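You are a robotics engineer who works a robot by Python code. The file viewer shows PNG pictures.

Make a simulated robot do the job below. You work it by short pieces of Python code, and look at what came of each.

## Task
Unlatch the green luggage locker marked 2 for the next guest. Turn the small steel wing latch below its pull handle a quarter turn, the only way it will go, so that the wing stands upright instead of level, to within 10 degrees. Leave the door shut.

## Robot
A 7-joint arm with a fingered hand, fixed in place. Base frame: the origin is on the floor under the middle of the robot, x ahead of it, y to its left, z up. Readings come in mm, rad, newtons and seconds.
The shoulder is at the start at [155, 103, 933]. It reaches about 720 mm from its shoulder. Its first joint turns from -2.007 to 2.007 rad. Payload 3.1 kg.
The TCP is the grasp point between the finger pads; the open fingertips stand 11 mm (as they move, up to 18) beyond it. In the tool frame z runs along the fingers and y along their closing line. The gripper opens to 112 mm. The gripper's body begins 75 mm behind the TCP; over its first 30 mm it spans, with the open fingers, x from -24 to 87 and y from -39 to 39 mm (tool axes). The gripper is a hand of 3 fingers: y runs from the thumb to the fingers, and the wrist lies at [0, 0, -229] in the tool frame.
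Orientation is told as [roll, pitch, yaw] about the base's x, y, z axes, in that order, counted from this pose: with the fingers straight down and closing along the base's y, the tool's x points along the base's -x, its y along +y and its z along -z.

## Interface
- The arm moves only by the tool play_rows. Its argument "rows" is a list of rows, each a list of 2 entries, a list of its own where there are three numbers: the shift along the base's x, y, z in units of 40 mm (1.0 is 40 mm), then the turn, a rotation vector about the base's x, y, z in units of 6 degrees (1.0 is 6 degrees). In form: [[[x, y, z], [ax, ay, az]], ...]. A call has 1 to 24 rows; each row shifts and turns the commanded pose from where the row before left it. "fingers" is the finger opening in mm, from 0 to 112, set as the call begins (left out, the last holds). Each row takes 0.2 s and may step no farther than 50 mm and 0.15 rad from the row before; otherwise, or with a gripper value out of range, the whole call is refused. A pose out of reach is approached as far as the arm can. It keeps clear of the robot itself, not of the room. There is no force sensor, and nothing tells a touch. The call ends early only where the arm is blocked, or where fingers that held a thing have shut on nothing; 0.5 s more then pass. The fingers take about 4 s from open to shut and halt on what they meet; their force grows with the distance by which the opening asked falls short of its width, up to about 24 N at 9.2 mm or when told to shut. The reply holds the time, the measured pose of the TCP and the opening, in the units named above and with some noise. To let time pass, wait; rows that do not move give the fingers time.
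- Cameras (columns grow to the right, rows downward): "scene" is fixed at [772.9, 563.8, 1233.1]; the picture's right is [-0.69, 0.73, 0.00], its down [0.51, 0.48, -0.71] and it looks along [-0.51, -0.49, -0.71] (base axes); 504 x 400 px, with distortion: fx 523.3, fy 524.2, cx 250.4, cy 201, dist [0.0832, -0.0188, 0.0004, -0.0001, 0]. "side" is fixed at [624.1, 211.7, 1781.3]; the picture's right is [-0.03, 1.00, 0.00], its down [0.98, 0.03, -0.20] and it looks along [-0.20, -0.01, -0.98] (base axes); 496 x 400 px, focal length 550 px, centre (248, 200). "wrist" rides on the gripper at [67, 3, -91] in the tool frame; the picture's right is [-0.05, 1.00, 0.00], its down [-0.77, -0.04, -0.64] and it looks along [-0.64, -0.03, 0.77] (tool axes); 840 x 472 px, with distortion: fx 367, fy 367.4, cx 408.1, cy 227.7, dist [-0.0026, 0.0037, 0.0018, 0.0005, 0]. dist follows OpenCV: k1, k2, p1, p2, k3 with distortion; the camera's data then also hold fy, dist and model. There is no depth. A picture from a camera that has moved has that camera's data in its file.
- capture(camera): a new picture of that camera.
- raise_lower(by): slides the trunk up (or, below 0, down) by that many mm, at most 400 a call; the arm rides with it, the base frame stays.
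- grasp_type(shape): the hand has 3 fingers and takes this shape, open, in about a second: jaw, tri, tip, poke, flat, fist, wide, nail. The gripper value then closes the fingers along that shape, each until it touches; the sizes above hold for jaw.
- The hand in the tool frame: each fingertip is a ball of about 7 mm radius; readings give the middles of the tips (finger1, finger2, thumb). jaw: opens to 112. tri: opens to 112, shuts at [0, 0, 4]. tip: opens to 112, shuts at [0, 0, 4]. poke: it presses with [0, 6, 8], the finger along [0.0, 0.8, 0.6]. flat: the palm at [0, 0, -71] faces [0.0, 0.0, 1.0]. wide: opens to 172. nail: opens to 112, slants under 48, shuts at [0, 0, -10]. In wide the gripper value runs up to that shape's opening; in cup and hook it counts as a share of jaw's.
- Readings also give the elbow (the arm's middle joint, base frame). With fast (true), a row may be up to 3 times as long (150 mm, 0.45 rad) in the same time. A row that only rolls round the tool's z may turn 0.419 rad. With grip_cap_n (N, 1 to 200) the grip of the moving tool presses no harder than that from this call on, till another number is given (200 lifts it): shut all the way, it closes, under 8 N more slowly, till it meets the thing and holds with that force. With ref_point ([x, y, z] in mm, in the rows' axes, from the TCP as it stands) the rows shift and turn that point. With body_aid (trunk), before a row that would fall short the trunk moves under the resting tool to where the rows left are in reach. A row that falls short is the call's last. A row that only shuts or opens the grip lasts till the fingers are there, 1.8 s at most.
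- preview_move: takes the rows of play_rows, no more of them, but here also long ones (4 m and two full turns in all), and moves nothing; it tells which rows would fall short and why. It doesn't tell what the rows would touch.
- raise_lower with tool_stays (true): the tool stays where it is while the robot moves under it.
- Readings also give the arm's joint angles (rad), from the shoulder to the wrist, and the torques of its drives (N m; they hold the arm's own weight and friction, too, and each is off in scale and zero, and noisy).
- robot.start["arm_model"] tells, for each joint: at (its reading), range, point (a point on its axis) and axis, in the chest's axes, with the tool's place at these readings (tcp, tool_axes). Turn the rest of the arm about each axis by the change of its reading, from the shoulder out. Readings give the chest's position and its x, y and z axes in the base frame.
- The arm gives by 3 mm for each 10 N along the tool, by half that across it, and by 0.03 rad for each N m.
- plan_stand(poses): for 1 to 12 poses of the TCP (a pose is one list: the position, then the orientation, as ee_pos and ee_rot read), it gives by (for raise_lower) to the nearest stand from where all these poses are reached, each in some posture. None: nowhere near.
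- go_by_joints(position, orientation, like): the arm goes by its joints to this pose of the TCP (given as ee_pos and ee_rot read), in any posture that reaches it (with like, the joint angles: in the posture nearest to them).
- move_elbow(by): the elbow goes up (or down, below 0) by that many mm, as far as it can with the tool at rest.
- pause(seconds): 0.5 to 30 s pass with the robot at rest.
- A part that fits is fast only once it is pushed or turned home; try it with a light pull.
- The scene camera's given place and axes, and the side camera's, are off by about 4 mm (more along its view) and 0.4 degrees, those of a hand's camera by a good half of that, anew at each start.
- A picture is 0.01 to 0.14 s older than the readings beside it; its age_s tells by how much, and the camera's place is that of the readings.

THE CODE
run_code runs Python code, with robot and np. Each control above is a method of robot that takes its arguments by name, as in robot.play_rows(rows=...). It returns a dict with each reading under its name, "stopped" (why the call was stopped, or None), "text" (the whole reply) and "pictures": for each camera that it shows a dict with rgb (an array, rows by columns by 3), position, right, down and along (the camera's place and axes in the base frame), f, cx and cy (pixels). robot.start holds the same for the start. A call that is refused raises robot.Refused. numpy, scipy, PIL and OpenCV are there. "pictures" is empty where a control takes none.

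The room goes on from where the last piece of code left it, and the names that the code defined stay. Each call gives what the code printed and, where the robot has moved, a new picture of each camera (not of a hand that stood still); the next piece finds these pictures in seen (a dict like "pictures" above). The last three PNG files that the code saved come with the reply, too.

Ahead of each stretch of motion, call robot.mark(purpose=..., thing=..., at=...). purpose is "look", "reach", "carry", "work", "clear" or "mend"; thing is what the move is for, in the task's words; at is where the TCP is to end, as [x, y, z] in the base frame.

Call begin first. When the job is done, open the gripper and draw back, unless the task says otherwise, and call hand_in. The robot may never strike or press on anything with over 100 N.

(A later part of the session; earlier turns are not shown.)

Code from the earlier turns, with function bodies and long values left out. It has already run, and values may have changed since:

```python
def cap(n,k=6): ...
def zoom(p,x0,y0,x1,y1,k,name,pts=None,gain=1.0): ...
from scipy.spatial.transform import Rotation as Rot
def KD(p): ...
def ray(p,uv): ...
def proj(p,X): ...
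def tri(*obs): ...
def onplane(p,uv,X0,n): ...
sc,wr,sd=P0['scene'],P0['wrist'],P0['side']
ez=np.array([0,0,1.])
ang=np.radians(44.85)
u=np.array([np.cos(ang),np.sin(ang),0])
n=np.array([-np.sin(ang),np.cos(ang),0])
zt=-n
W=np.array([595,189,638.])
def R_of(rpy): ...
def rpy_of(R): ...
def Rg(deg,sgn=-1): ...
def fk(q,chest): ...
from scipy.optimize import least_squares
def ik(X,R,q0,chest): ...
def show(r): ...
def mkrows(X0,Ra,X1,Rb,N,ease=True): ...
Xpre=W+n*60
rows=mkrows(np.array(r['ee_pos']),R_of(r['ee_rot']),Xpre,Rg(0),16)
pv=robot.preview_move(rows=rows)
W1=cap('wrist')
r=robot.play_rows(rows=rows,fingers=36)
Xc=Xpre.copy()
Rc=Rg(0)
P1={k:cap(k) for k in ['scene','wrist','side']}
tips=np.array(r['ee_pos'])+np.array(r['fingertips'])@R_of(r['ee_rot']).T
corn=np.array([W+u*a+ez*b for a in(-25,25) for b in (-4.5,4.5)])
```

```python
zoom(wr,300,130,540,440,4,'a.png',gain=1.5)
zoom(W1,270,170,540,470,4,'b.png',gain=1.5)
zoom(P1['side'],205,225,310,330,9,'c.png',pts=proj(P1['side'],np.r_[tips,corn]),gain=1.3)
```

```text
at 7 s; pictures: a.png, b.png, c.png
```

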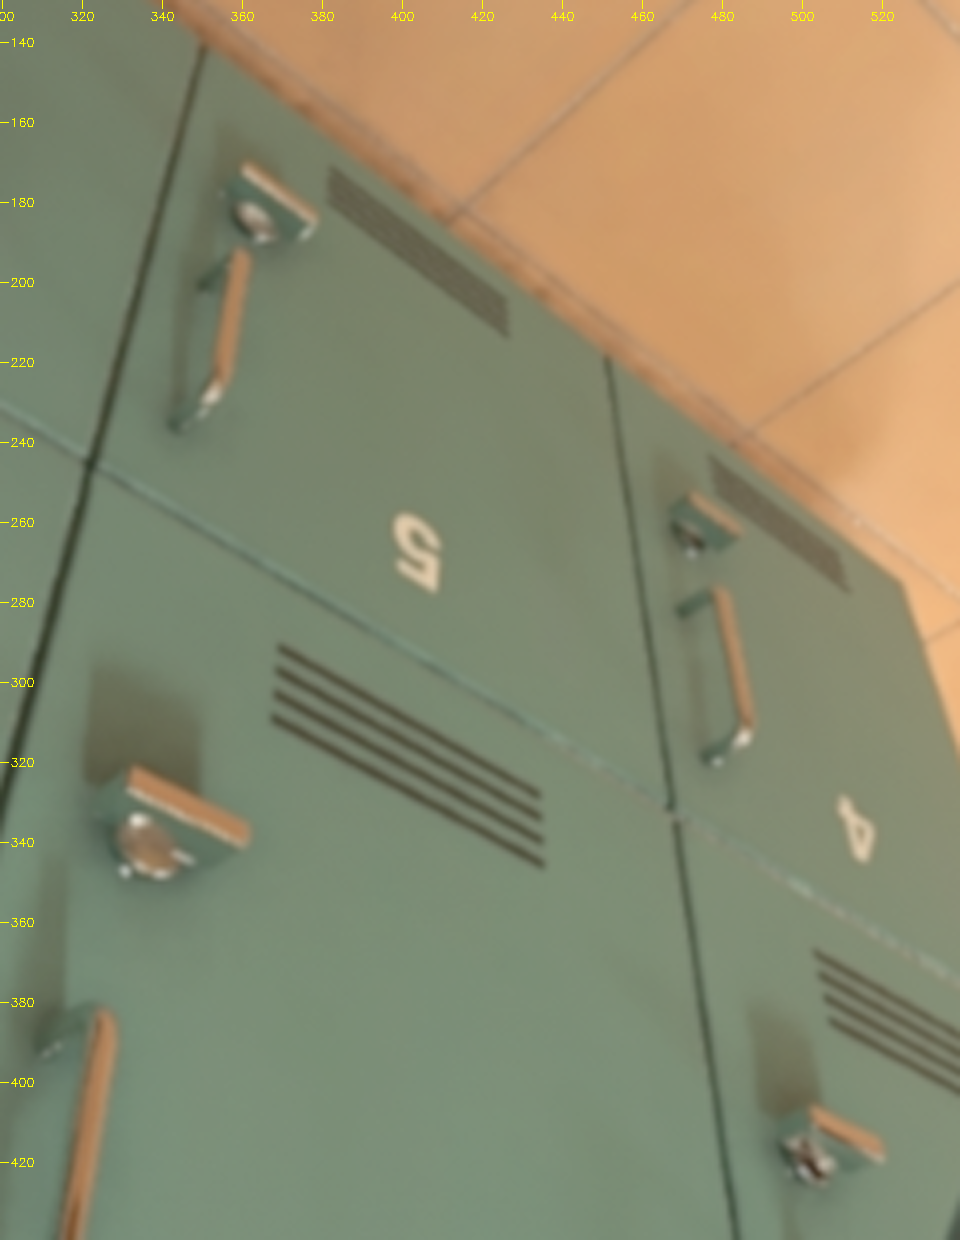

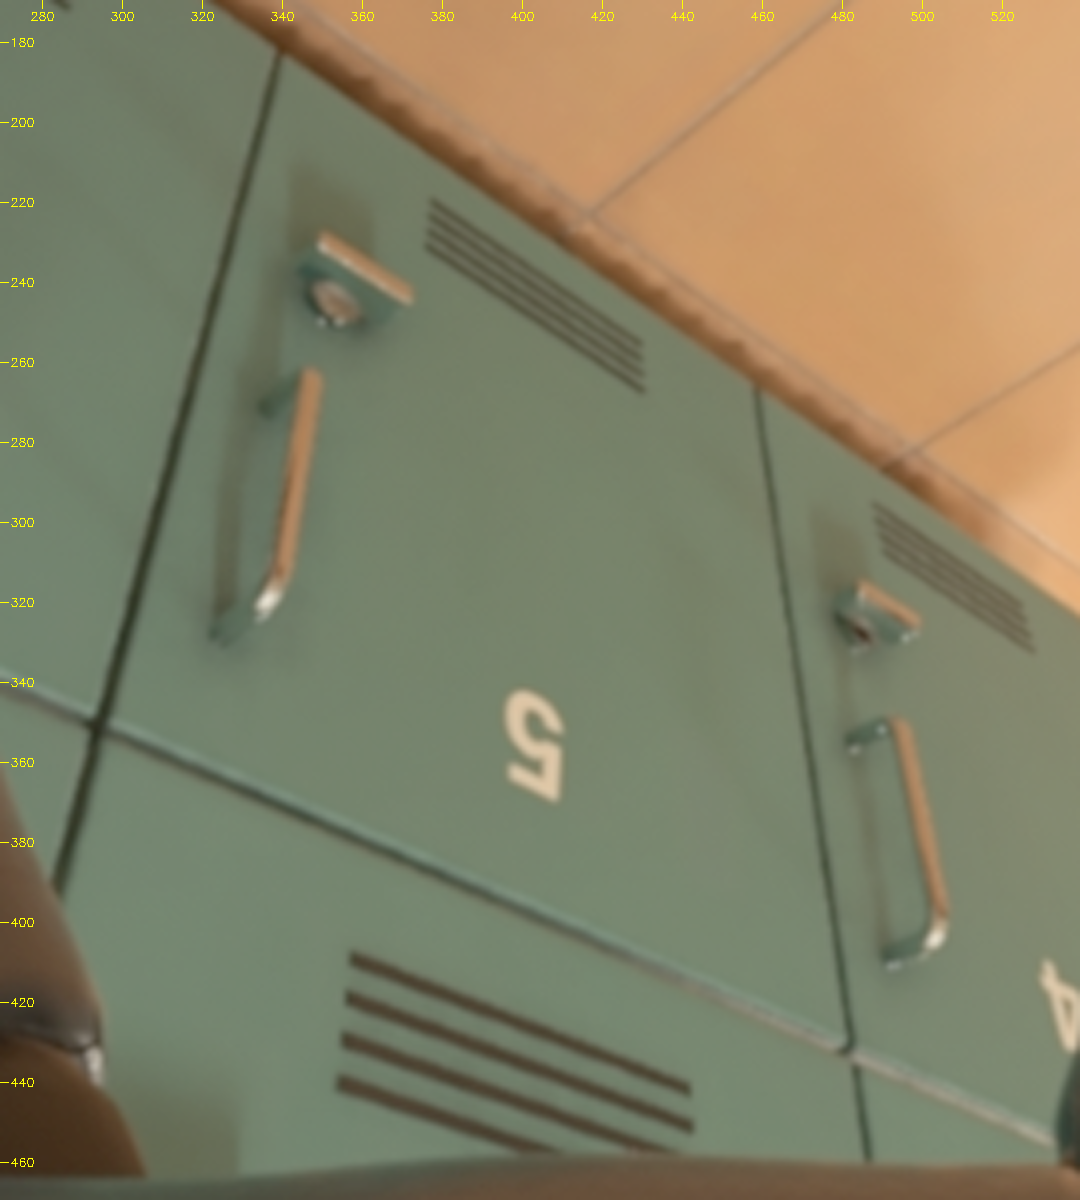

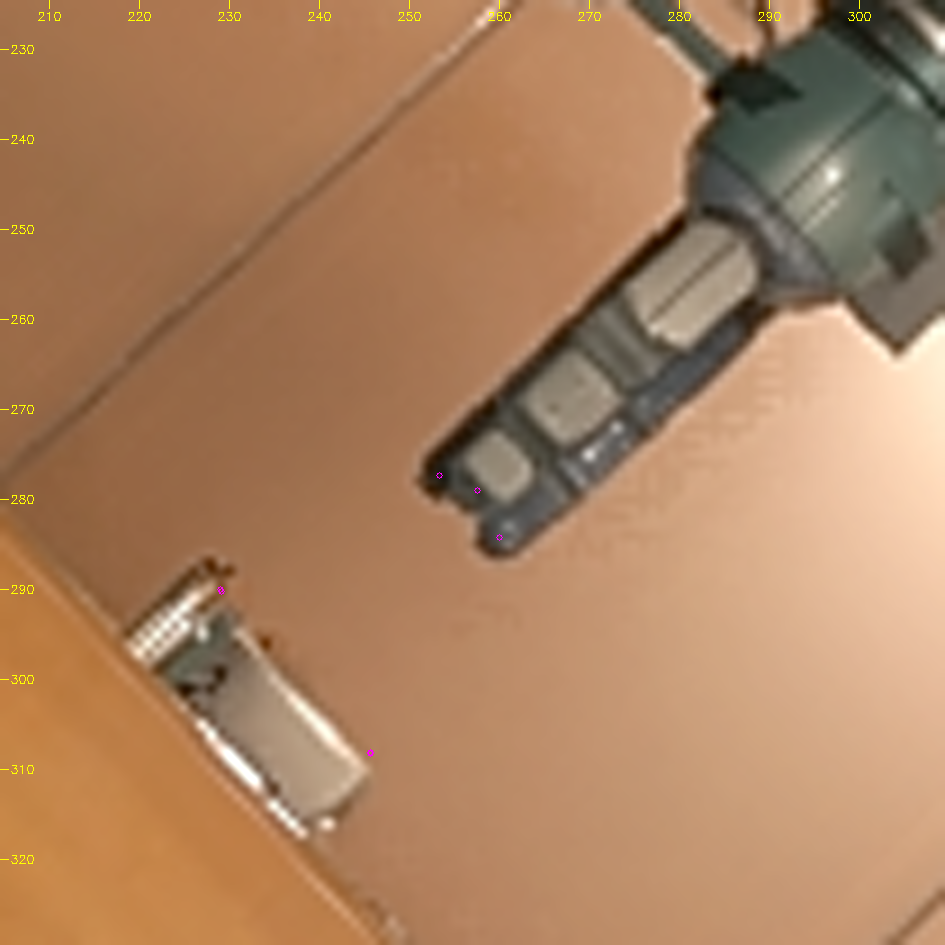

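```python
def adj(p,o):
    A=np.array([p['right'],p['down'],p['along']]).T; B=A@Rot.from_rotvec(o[3:]).as_matrix()
    q=dict(p); q['position']=np.array(p['position'])+A@o[:3]; q['right'],q['down'],q['along']=B.T; return q
V={'w0':(wr,0),'w1':(W1,0),'w2':(P1['wrist'],0),'sc':(sc,1),'sd':(sd,2)}
free=[{'w0':(322.3,245.6),'w1':(294,351),'sc':(139.7,344.5)},
      {'w0':(467.8,332.5),'w1':(482.3,432.5)},
      {'w0':(409,277.5),'w1':(409,370),'w2':(699,277.5)},
      {'w0':(369,291.3),'w1':(357,409),'w2':(614.5,173.8)},
      {'w0':(435.8,346),'w2':(514.5,335.5)},
      {'w0':(49,413),'sc':(121.3,106.3)},{'w0':(235.3,159.5),'sc':(158.3,277)}]
F0=np.array([tri(*[(V[k][0],v) for k,v in f.items()])[0] for f in free])
wingobs=[((-1,1),{'w2':(394.8,64.8),'w0':(330.8,327.3),'sc':(140.3,298)}),((-1,-1),{'w2':(417,63.8),'w0':(333,320.5)}),
         ((1,1),{'w2':(401.3,172),'w0':(360.8,342),'sc':(135.6,330.3),'sd':(245.5,310)}),((1,-1),{'w2':(419.7,171.5),'w0':(362.5,335.3),'sc':(136.8,334.3)})]
tipobs={'w2':[(491,162),(485,214),(330,197)],'sc':[(186.3,316.5),(185.3,328.7),(182.8,301)],'sd':[(254.3,276.6),(260.6,283.2),None]}
def res(x):
    O=x[:18].reshape(3,6); c=x[18:21]; L,T,a,dd=x[21:25]; F=x[25:].reshape(-1,3)
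    uu=np.array([np.cos(a),np.sin(a),0]); nn=np.array([-uu[1],uu[0],0])
    C={k:adj(p,O[i]) for k,(p,i) in V.items()}; e=[]
    for X,f in zip(F,free):
        for k,v in f.items(): e+=list((proj(C[k],X)[0]-v)/1.0)
        e.append(((c-X)@nn-dd)/1.0)
    for (s,t),f in wingobs:
        for k,v in f.items(): e+=list((proj(C[k],c+uu*s*L/2+ez*t*T/2)[0]-v)/0.7)
    for k,l in tipobs.items():
        for X,v in zip(tips,l):
            if v: e+=list((proj(C[k],X)[0]-v)/(2.5 if k=='w2' else .7))
    for i,s in enumerate((.6,1,1)): e+=list(O[i]/(s*np.array([4,4,6,.007,.007,.007])))
    return np.array(e)
s=least_squares(res,np.r_[np.zeros(18),W,50,9,ang,28,F0.ravel()],x_scale='jac')
sd_=np.sqrt(np.diag(np.linalg.inv(s.jac.T@s.jac)))
np.set_printoptions(suppress=True,precision=3)
print(s.x[:18].reshape(3,6)); print(s.x[18:25],sd_[18:25],np.degrees(s.x[23]),np.sqrt(np.mean(s.fun**2)))
OFF=s.x[:18].reshape(3,6); W2=s.x[18:21]; print((W2-W)@u,(W2-W)@n)
```

```text
[[-0.642  4.146  2.266  0.002  0.004 -0.002]
 [ 0.034  2.138 -9.432  0.006 -0.008  0.002]
 [-0.229  0.324  0.    -0.001 -0.001 -0.   ]]
[600.288 187.73  638.791  50.075   9.145   0.78   30.333] [0.648 0.451 0.431 0.427 0.299 0.007 1.302] 44.68775479539792 0.5537369568924635
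2.8535750939735136 -4.629826243316607
at 7 s; pictures: none, as the robot has not moved
```

```python
G=W2-6.5*n-0.6*ez
robot.mark(purpose='reach',thing='wing latch of locker 2',at=G.round(1).tolist())
r=robot.play_rows(rows=mkrows(Xc,Rc,G,Rc,7)); Xc=G.copy(); show(r); print(G)
P2={k:cap(k,3) for k in ['scene','wrist']}
zoom(P2['scene'],95,265,215,360,9,'a.png',gain=1.2)
zoom(P2['wrist'],260,80,580,310,4,'b.png',gain=1.6)
```

```text
stopped None
clock 8.8
ee_pos [605.2, 181.5, 637.6]
ee_rot [-1.569, -0.004, 0.783]
finger_gap 35.5
fingertips [[9.8, 23.4, 4.2], [-10.2, 24.2, 3.9], [-0.5, -25.3, 2.7]]
joint angles [-0.618, -0.155, 1.157, 1.445, -1.576, 1.564, -0.534]
joint torques [0.83, -0.75, -9.5, -1.93, -0.45, 0.52, 0.01]
elbow [338.3, 242.6, 819.0]
chest position [1.5, 2.4, 753.4]
[604.872 183.122 638.191]
at 9 s; pictures: scene, wrist, side, a.png, b.png
```

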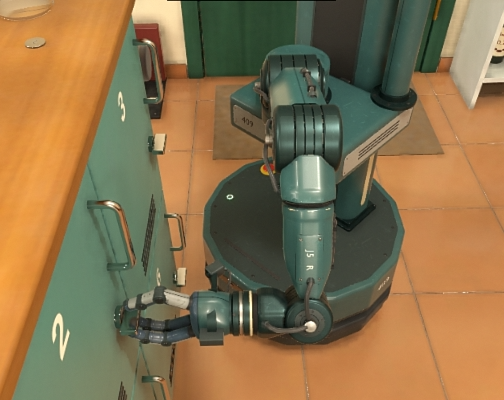

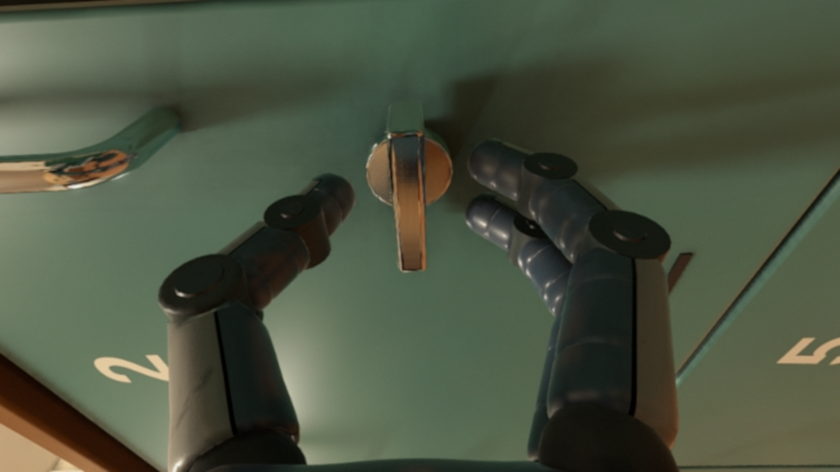

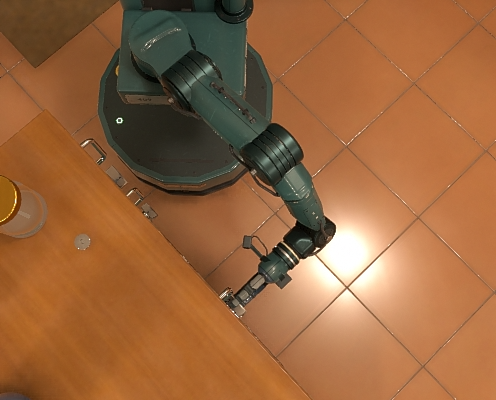

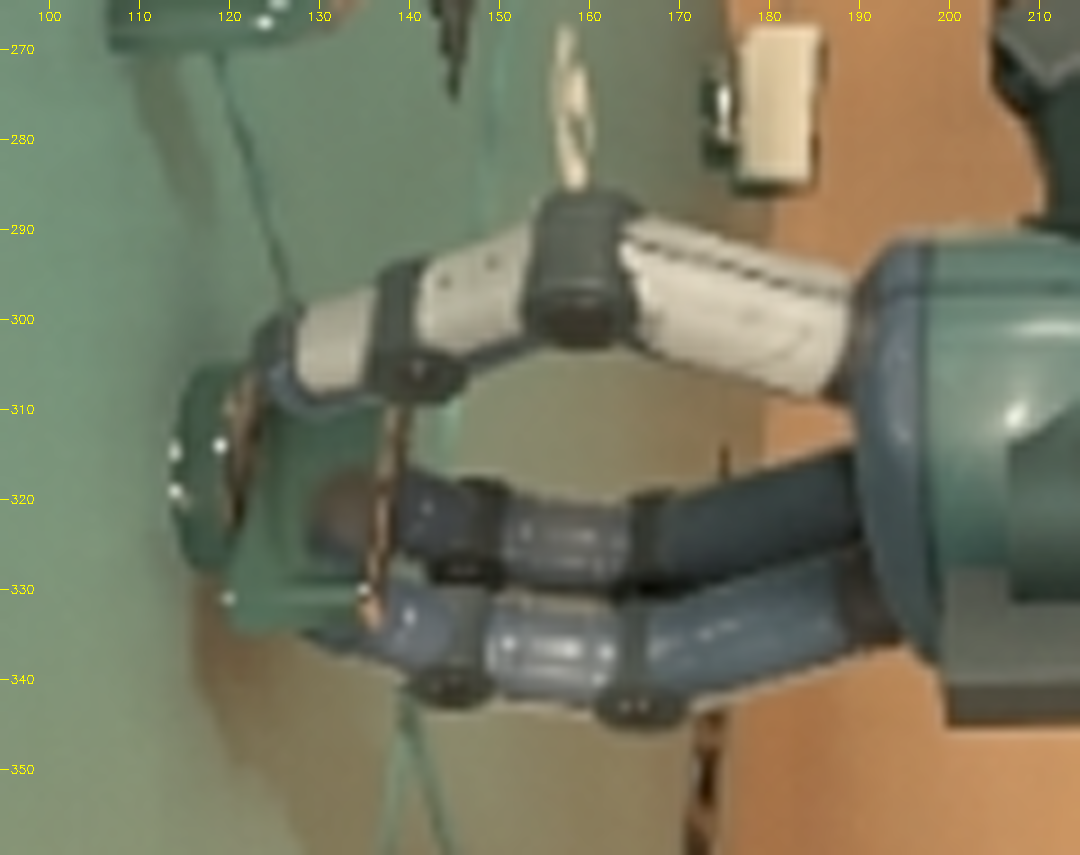

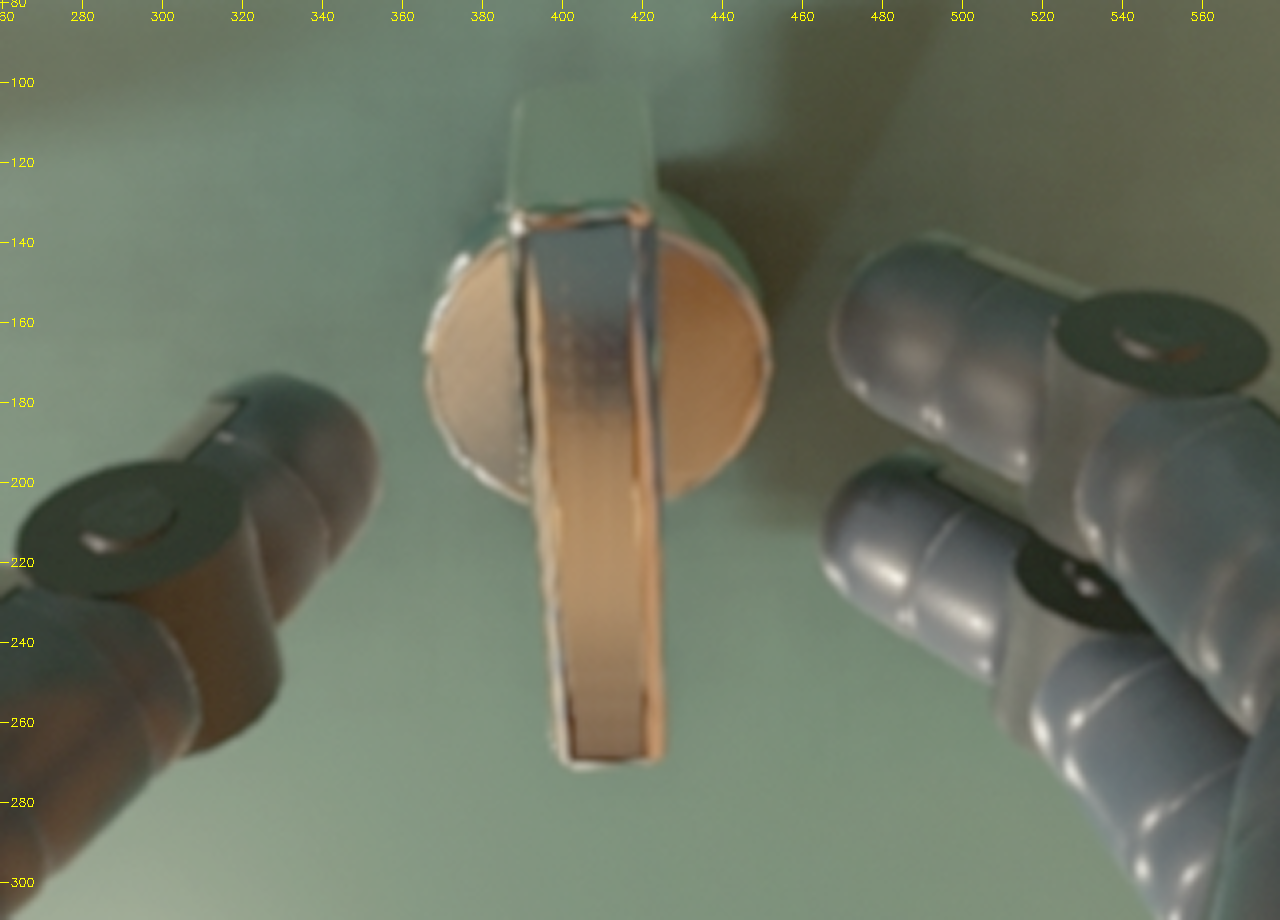

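```python
def wingpts(deg,c=None):
    c=W2 if c is None else c
    Rw=Rot.from_rotvec(zt*np.radians(deg)).as_matrix()
    return np.array([c+Rw@(u*a+ez*b) for a in(-25,25) for b in (4.5,-4.5)])
print(proj(adj(P2['wrist'],OFF[0]),wingpts(0)))
robot.mark(purpose='reach',thing='wing latch of locker 2',at=G.round(1).tolist())
r=robot.play_rows(rows=[[[0,0,0],[0,0,0]]],fingers=0,grip_cap_n=20); show(r)
P3={k:cap(k,3) for k in ['scene','wrist']}
zoom(P3['scene'],95,265,215,360,9,'a.png',gain=1.2)
zoom(P3['wrist'],260,80,580,310,4,'b.png',gain=1.6)
```

```text
[[388.436 132.479]
 [425.192 130.845]
 [400.353 273.958]
 [427.562 273.026]]
stopped None
clock 10.8
ee_pos [605.4, 181.4, 637.4]
ee_rot [-1.567, -0.005, 0.78]
finger_gap 7.6
fingertips [[10.8, 8.2, 3.6], [-9.9, 8.9, 3.9], [-0.4, -9.4, 2.3]]
joint angles [-0.618, -0.155, 1.155, 1.445, -1.576, 1.562, -0.534]
joint torques [0.13, -0.57, -9.96, -2.1, -0.46, 0.84, -0.03]
elbow [338.3, 242.6, 819.0]
chest position [1.6, 2.4, 753.3]
at 11 s; pictures: scene, wrist, side, a.png, b.png
```

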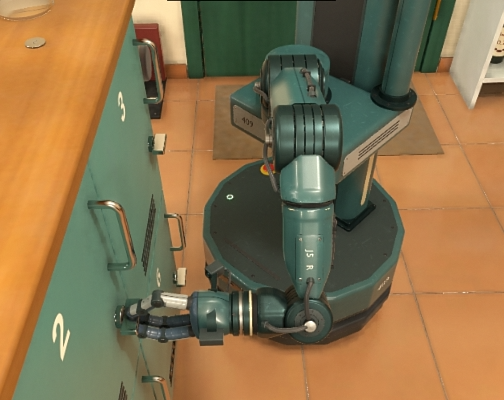

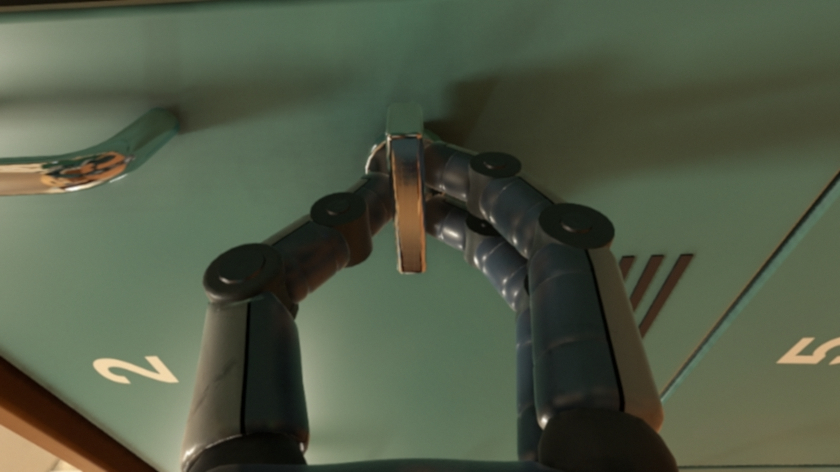

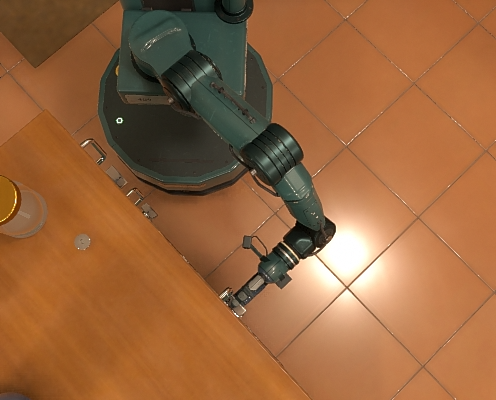

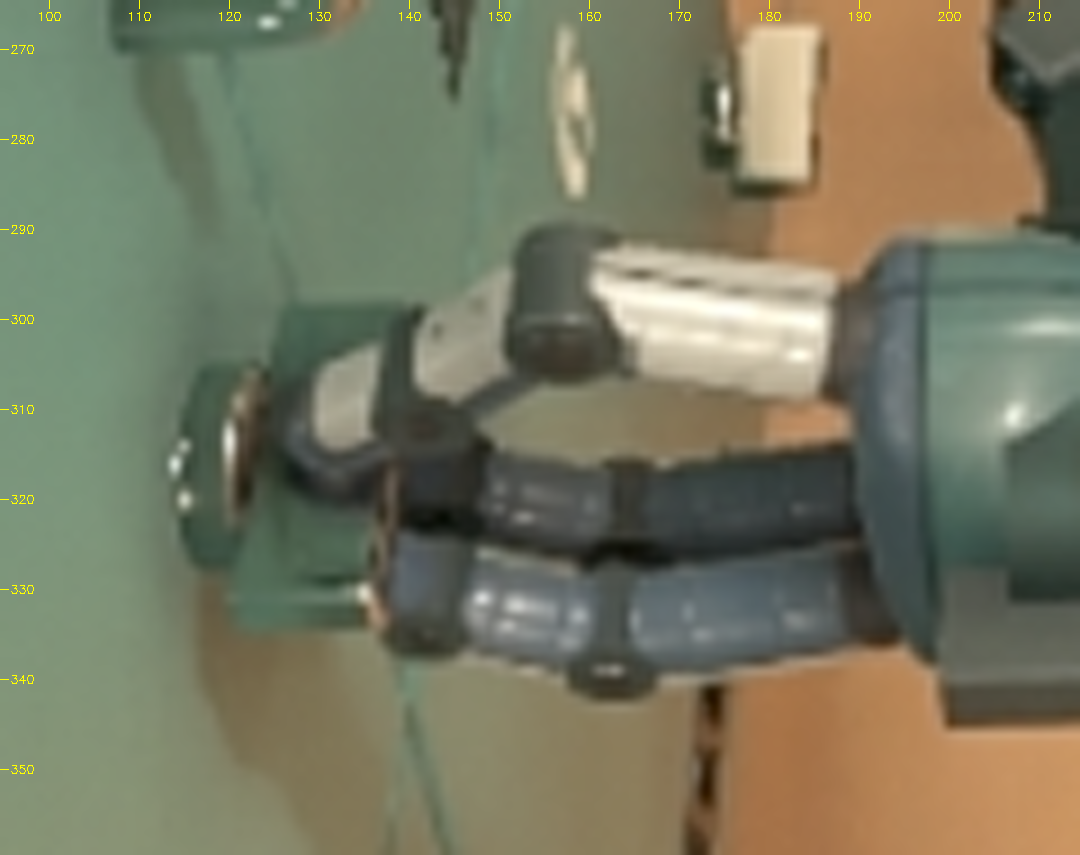

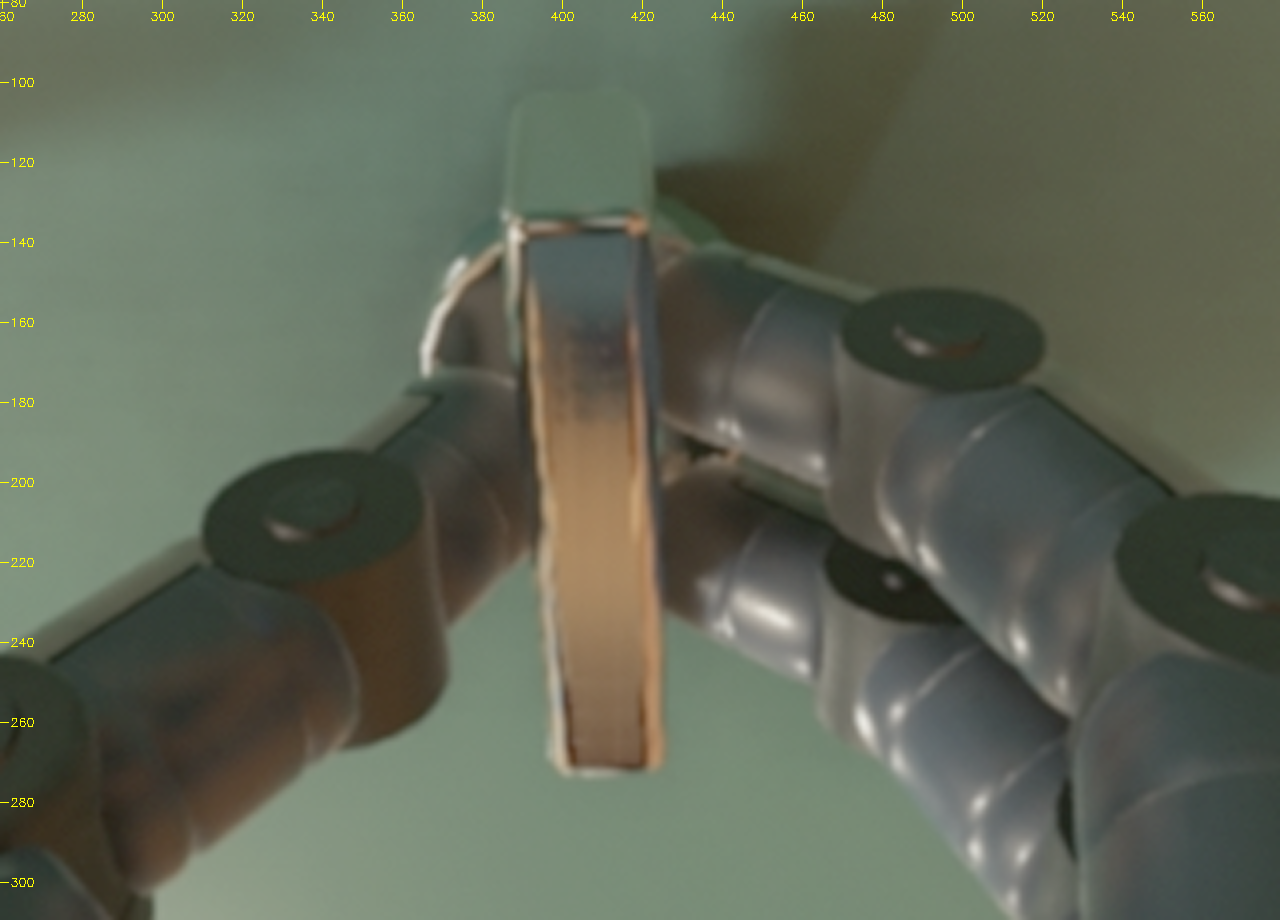

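```python
robot.mark(purpose='work',thing='wing latch of locker 2',at=G.round(1).tolist())
r=robot.play_rows(rows=mkrows(Xc,Rc,Xc,Rg(-9),3,False)); Rc=Rg(-9); show(r)
def roll(r): return np.degrees(Rot.from_matrix(R_of(r['ee_rot'])@Rg(0).T).as_rotvec()@zt)
print(roll(r))
P4={k:cap(k,3) for k in ['scene','wrist']}
print(proj(adj(P4['wrist'],OFF[0]),wingpts(0)),proj(adj(P4['wrist'],OFF[0]),wingpts(-9)))
zoom(P4['scene'],95,265,215,360,9,'a.png',gain=1.2)
zoom(P4['wrist'],260,80,580,310,4,'b.png',gain=1.6)
```

```text
stopped None
clock 11.9
ee_pos [605.5, 181.3, 637.1]
ee_rot [-1.567, 0.158, 0.78]
finger_gap 7.3
fingertips [[10.4, 9.8, 4.7], [-10.3, 7.1, 4.1], [0.0, -9.6, 2.4]]
joint angles [-0.621, -0.148, 1.159, 1.442, -1.576, 1.562, -0.695]
joint torques [-0.31, -0.46, -9.28, -2.33, -0.59, 0.7, -0.22]
elbow [339.6, 240.8, 817.3]
chest position [1.5, 2.4, 753.4]
-9.052415342102389
[[402.154 134.401]
 [438.926 138.234]
 [386.284 276.736]
 [413.624 278.777]] [[385.91  136.633]
 [423.017 135.035]
 [398.253 278.467]
 [425.684 277.536]]
at 12 s; pictures: scene, wrist, side, a.png, b.png
```

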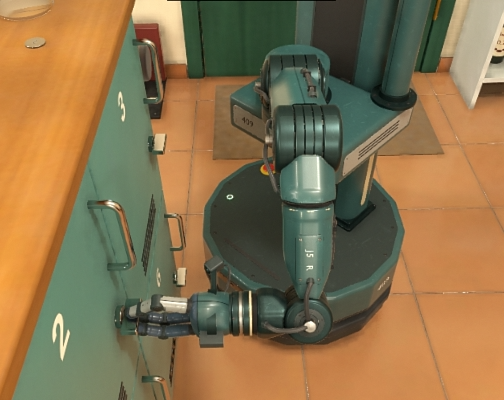

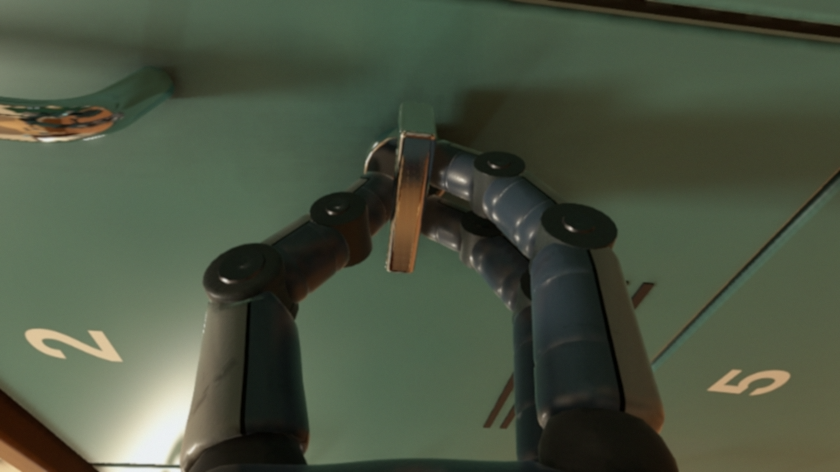

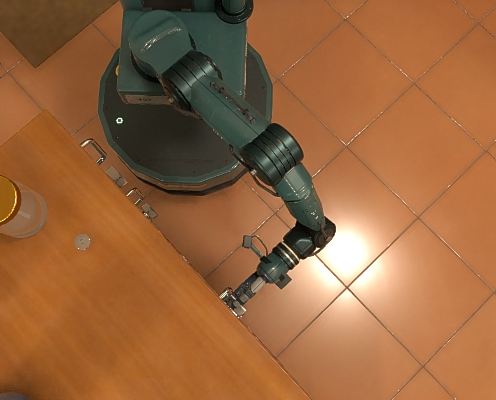

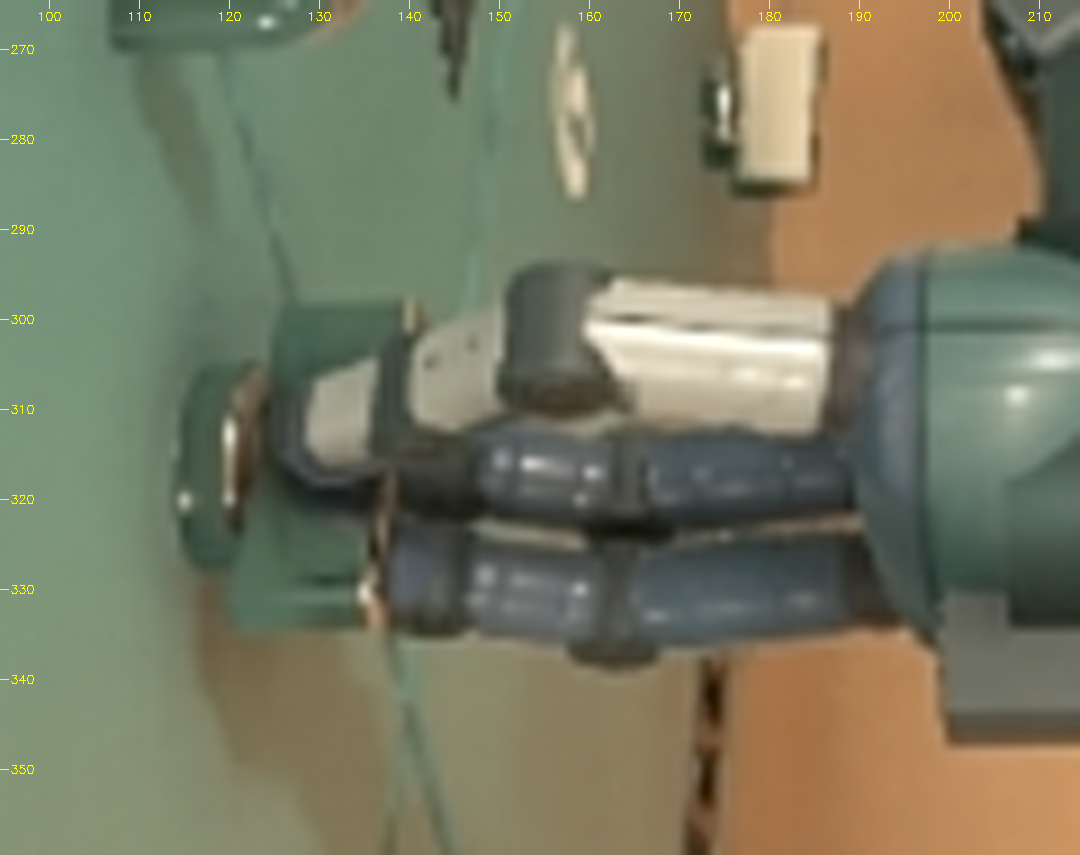

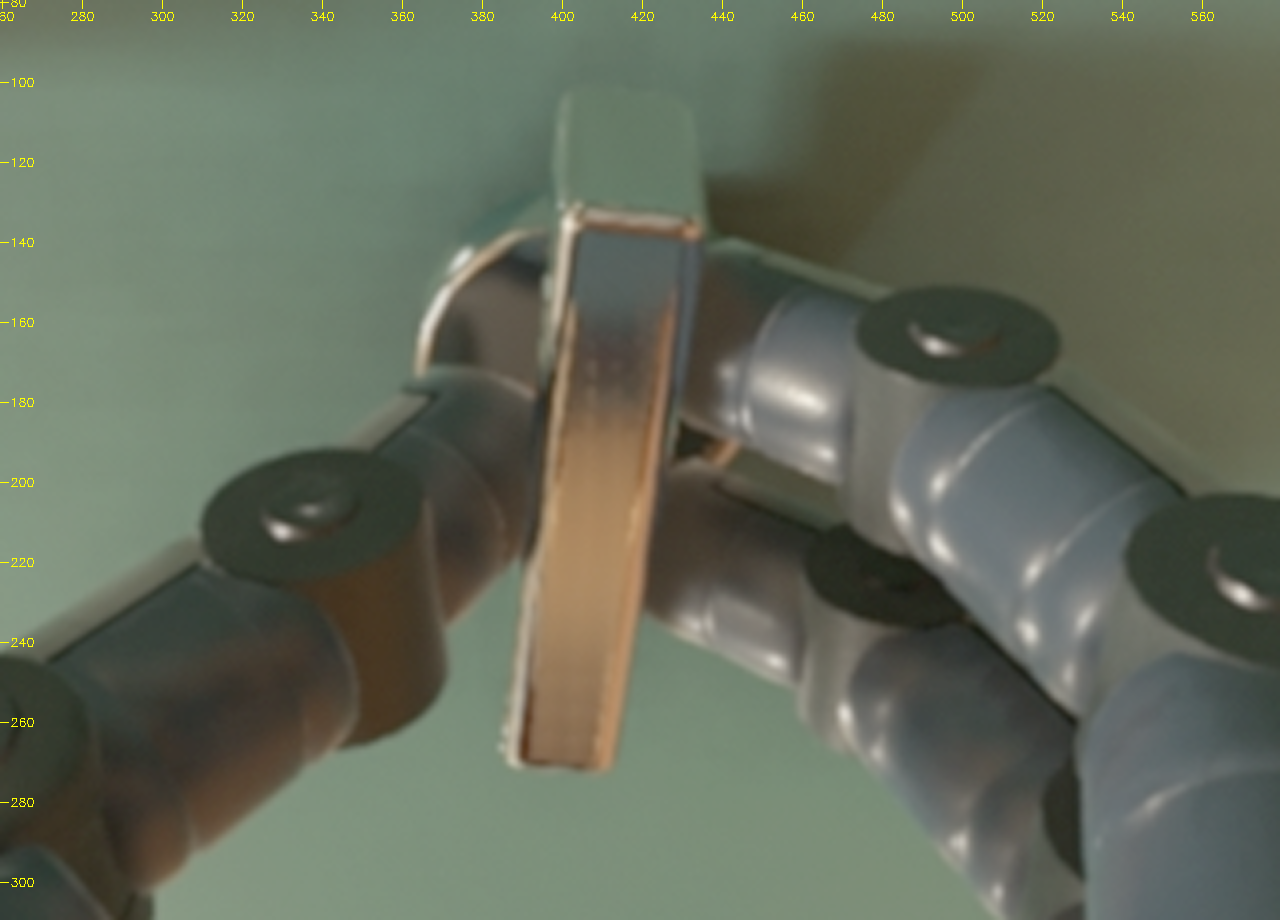

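```python
robot.mark(purpose='work',thing='wing latch of locker 2',at=G.round(1).tolist())
r=robot.play_rows(rows=mkrows(Xc,Rc,Xc,Rg(15),5,False)); Rc=Rg(15); show(r)
print(roll(r))
P5={k:cap(k,3) for k in ['scene','wrist']}
for a in (0,8,15): print(a,proj(adj(P5['wrist'],OFF[0]),wingpts(a)).ravel())
zoom(P5['scene'],95,265,215,360,9,'a.png',gain=1.2)
zoom(P5['wrist'],260,80,580,310,4,'b.png',gain=1.6)
```

```text
stopped None
clock 13.3
ee_pos [605.4, 181.6, 637.1]
ee_rot [-1.571, -0.262, 0.783]
finger_gap 7.1
fingertips [[9.8, 7.5, 4.1], [-10.2, 7.7, 2.6], [0.0, -9.6, 2.4]]
joint angles [-0.606, -0.171, 1.166, 1.433, -1.574, 1.571, -0.278]
joint torques [0.47, -1.11, -9.57, -2.34, -0.59, 0.63, 0.04]
elbow [339.9, 242.3, 815.9]
chest position [1.5, 2.4, 753.3]
15.011495387800723
0 [360.11  139.303 394.227 129.089 417.22  272.617 443.618 266.871]
8 [372.759 133.971 408.667 128.311 406.549 273.034 433.496 269.921]
15 [384.664 130.682 421.288 129.197 397.217 272.545 424.376 271.748]
at 13 s; pictures: scene, wrist, side, a.png, b.png
```

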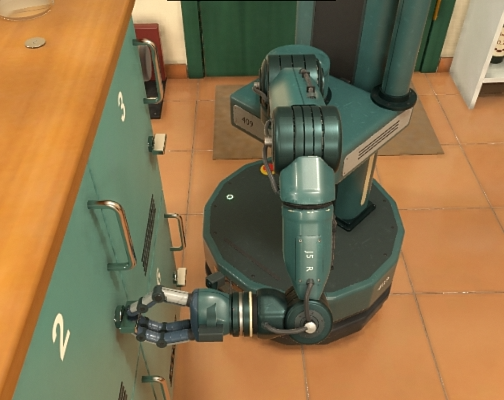

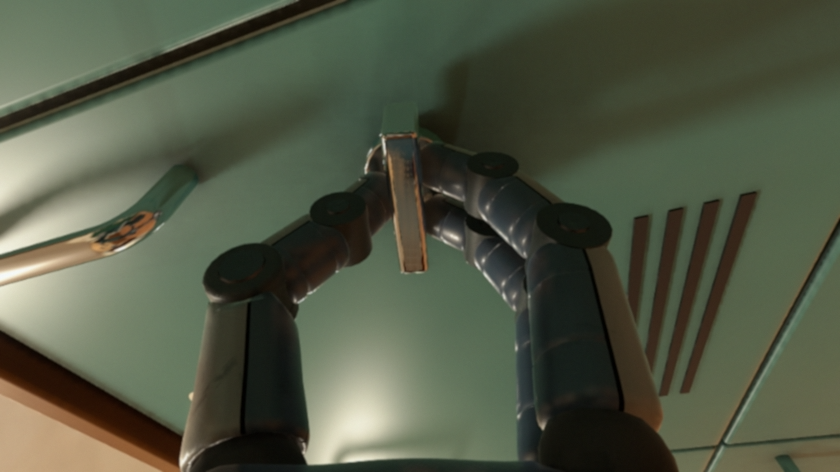

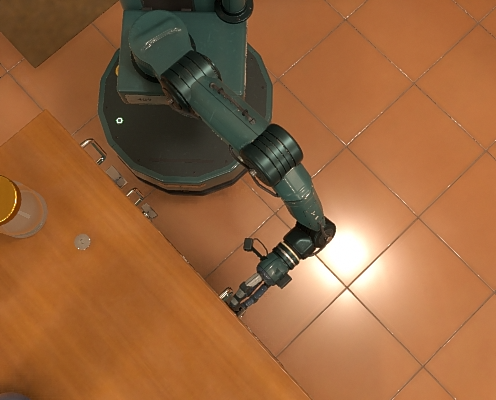

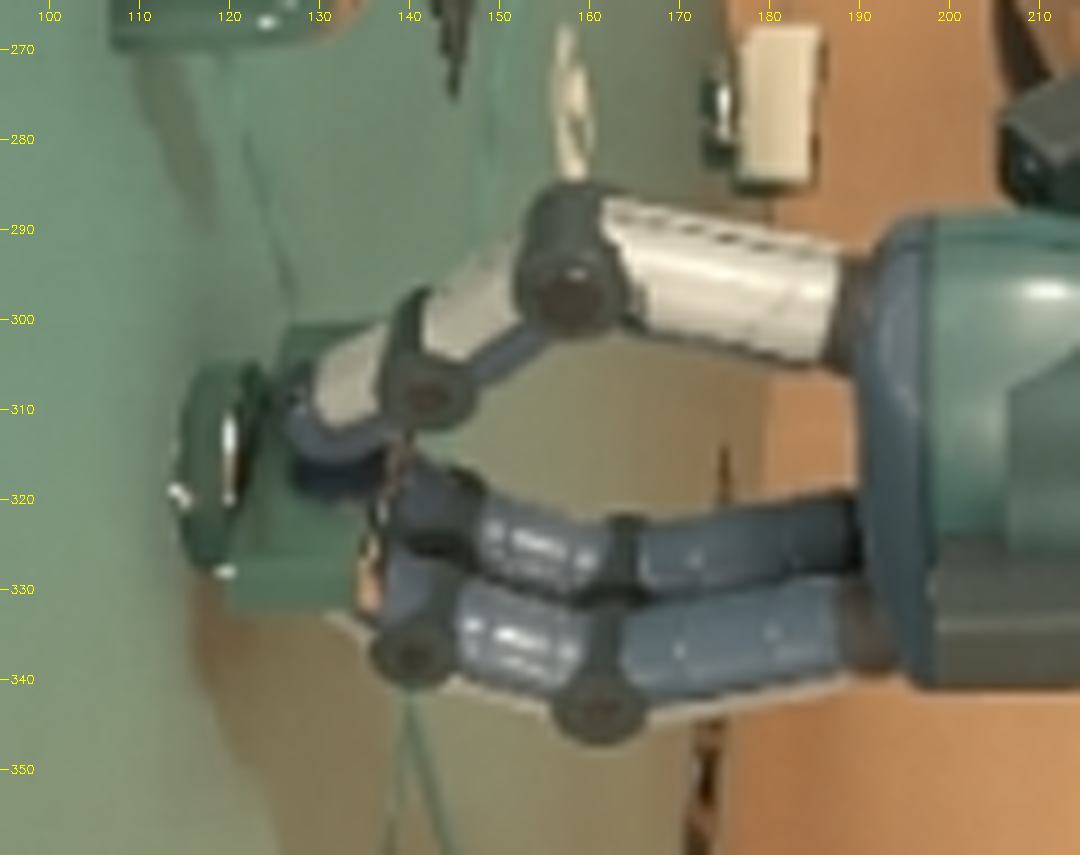

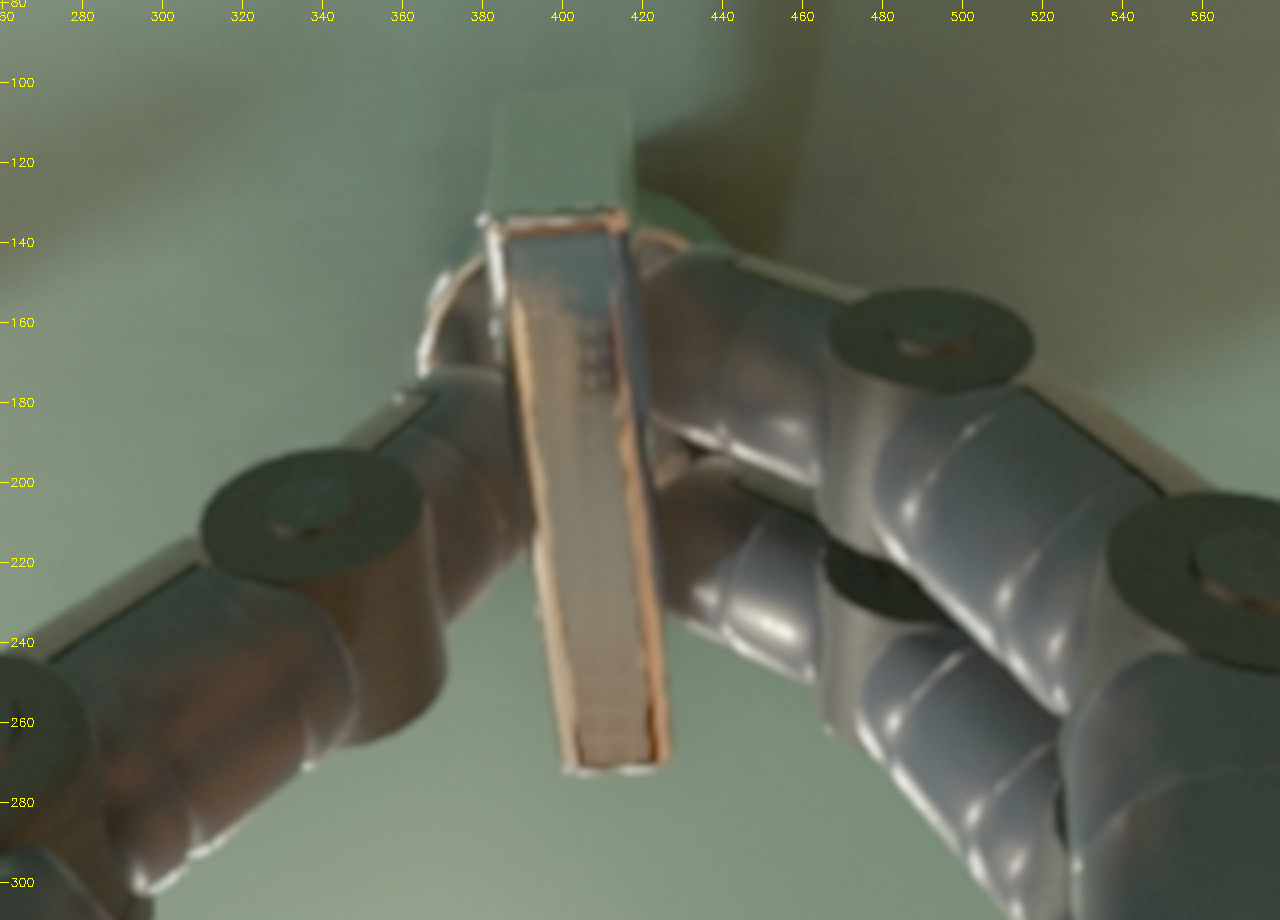

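```python
X1=Xc-0.5*n
rows=mkrows(Xc,Rc,X1,Rg(92),12)
pv=robot.preview_move(rows=rows); print(pv['text'])
if 'every row is in reach' in pv['text']:
    robot.mark(purpose='work',thing='wing latch of locker 2',at=X1.round(1).tolist())
    r=robot.play_rows(rows=rows); Rc=Rg(92); Xc=X1; show(r); print(roll(r))
    P6={k:cap(k,3) for k in ['scene','wrist']}
    for a in (80,85,90): print(a,proj(adj(P6['wrist'],OFF[0]),wingpts(a)).ravel())
    zoom(P6['scene'],95,265,215,360,9,'a.png',gain=1.2)
    zoom(P6['wrist'],260,80,580,310,4,'b.png',gain=1.6)
```

```text
every row is in reach
fingertips at the last pose, as now bent (base frame): [[613.0, 186.0, 628.0], [613.0, 185.0, 648.0], [599.0, 174.0, 637.0]]
stopped None
clock 15.9
ee_pos [605.4, 183.7, 637.8]
ee_rot [1.7, -1.536, -2.486]
finger_gap 7.0
fingertips [[9.8, 7.5, 4.1], [-10.4, 9.1, 4.5], [0.0, -9.6, 2.4]]
joint angles [-0.538, -0.267, 1.168, 1.426, -1.559, 1.583, 1.059]
joint torques [1.23, -0.29, -9.59, -2.05, 0.07, 1.39, 0.08]
elbow [341.1, 236.6, 816.6]
chest position [2.0, 2.3, 752.9]
91.97712705809718
80 [372.23  133.128 407.953 124.359 419.032 271.13  446.056 266.218]
85 [380.487 129.901 417.17  124.085 412.276 271.295 439.582 268.047]
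90 [389.133 127.348 426.356 124.576 405.531 271.05  432.991 269.472]
at 16 s; pictures: scene, wrist, side, a.png, b.png
```

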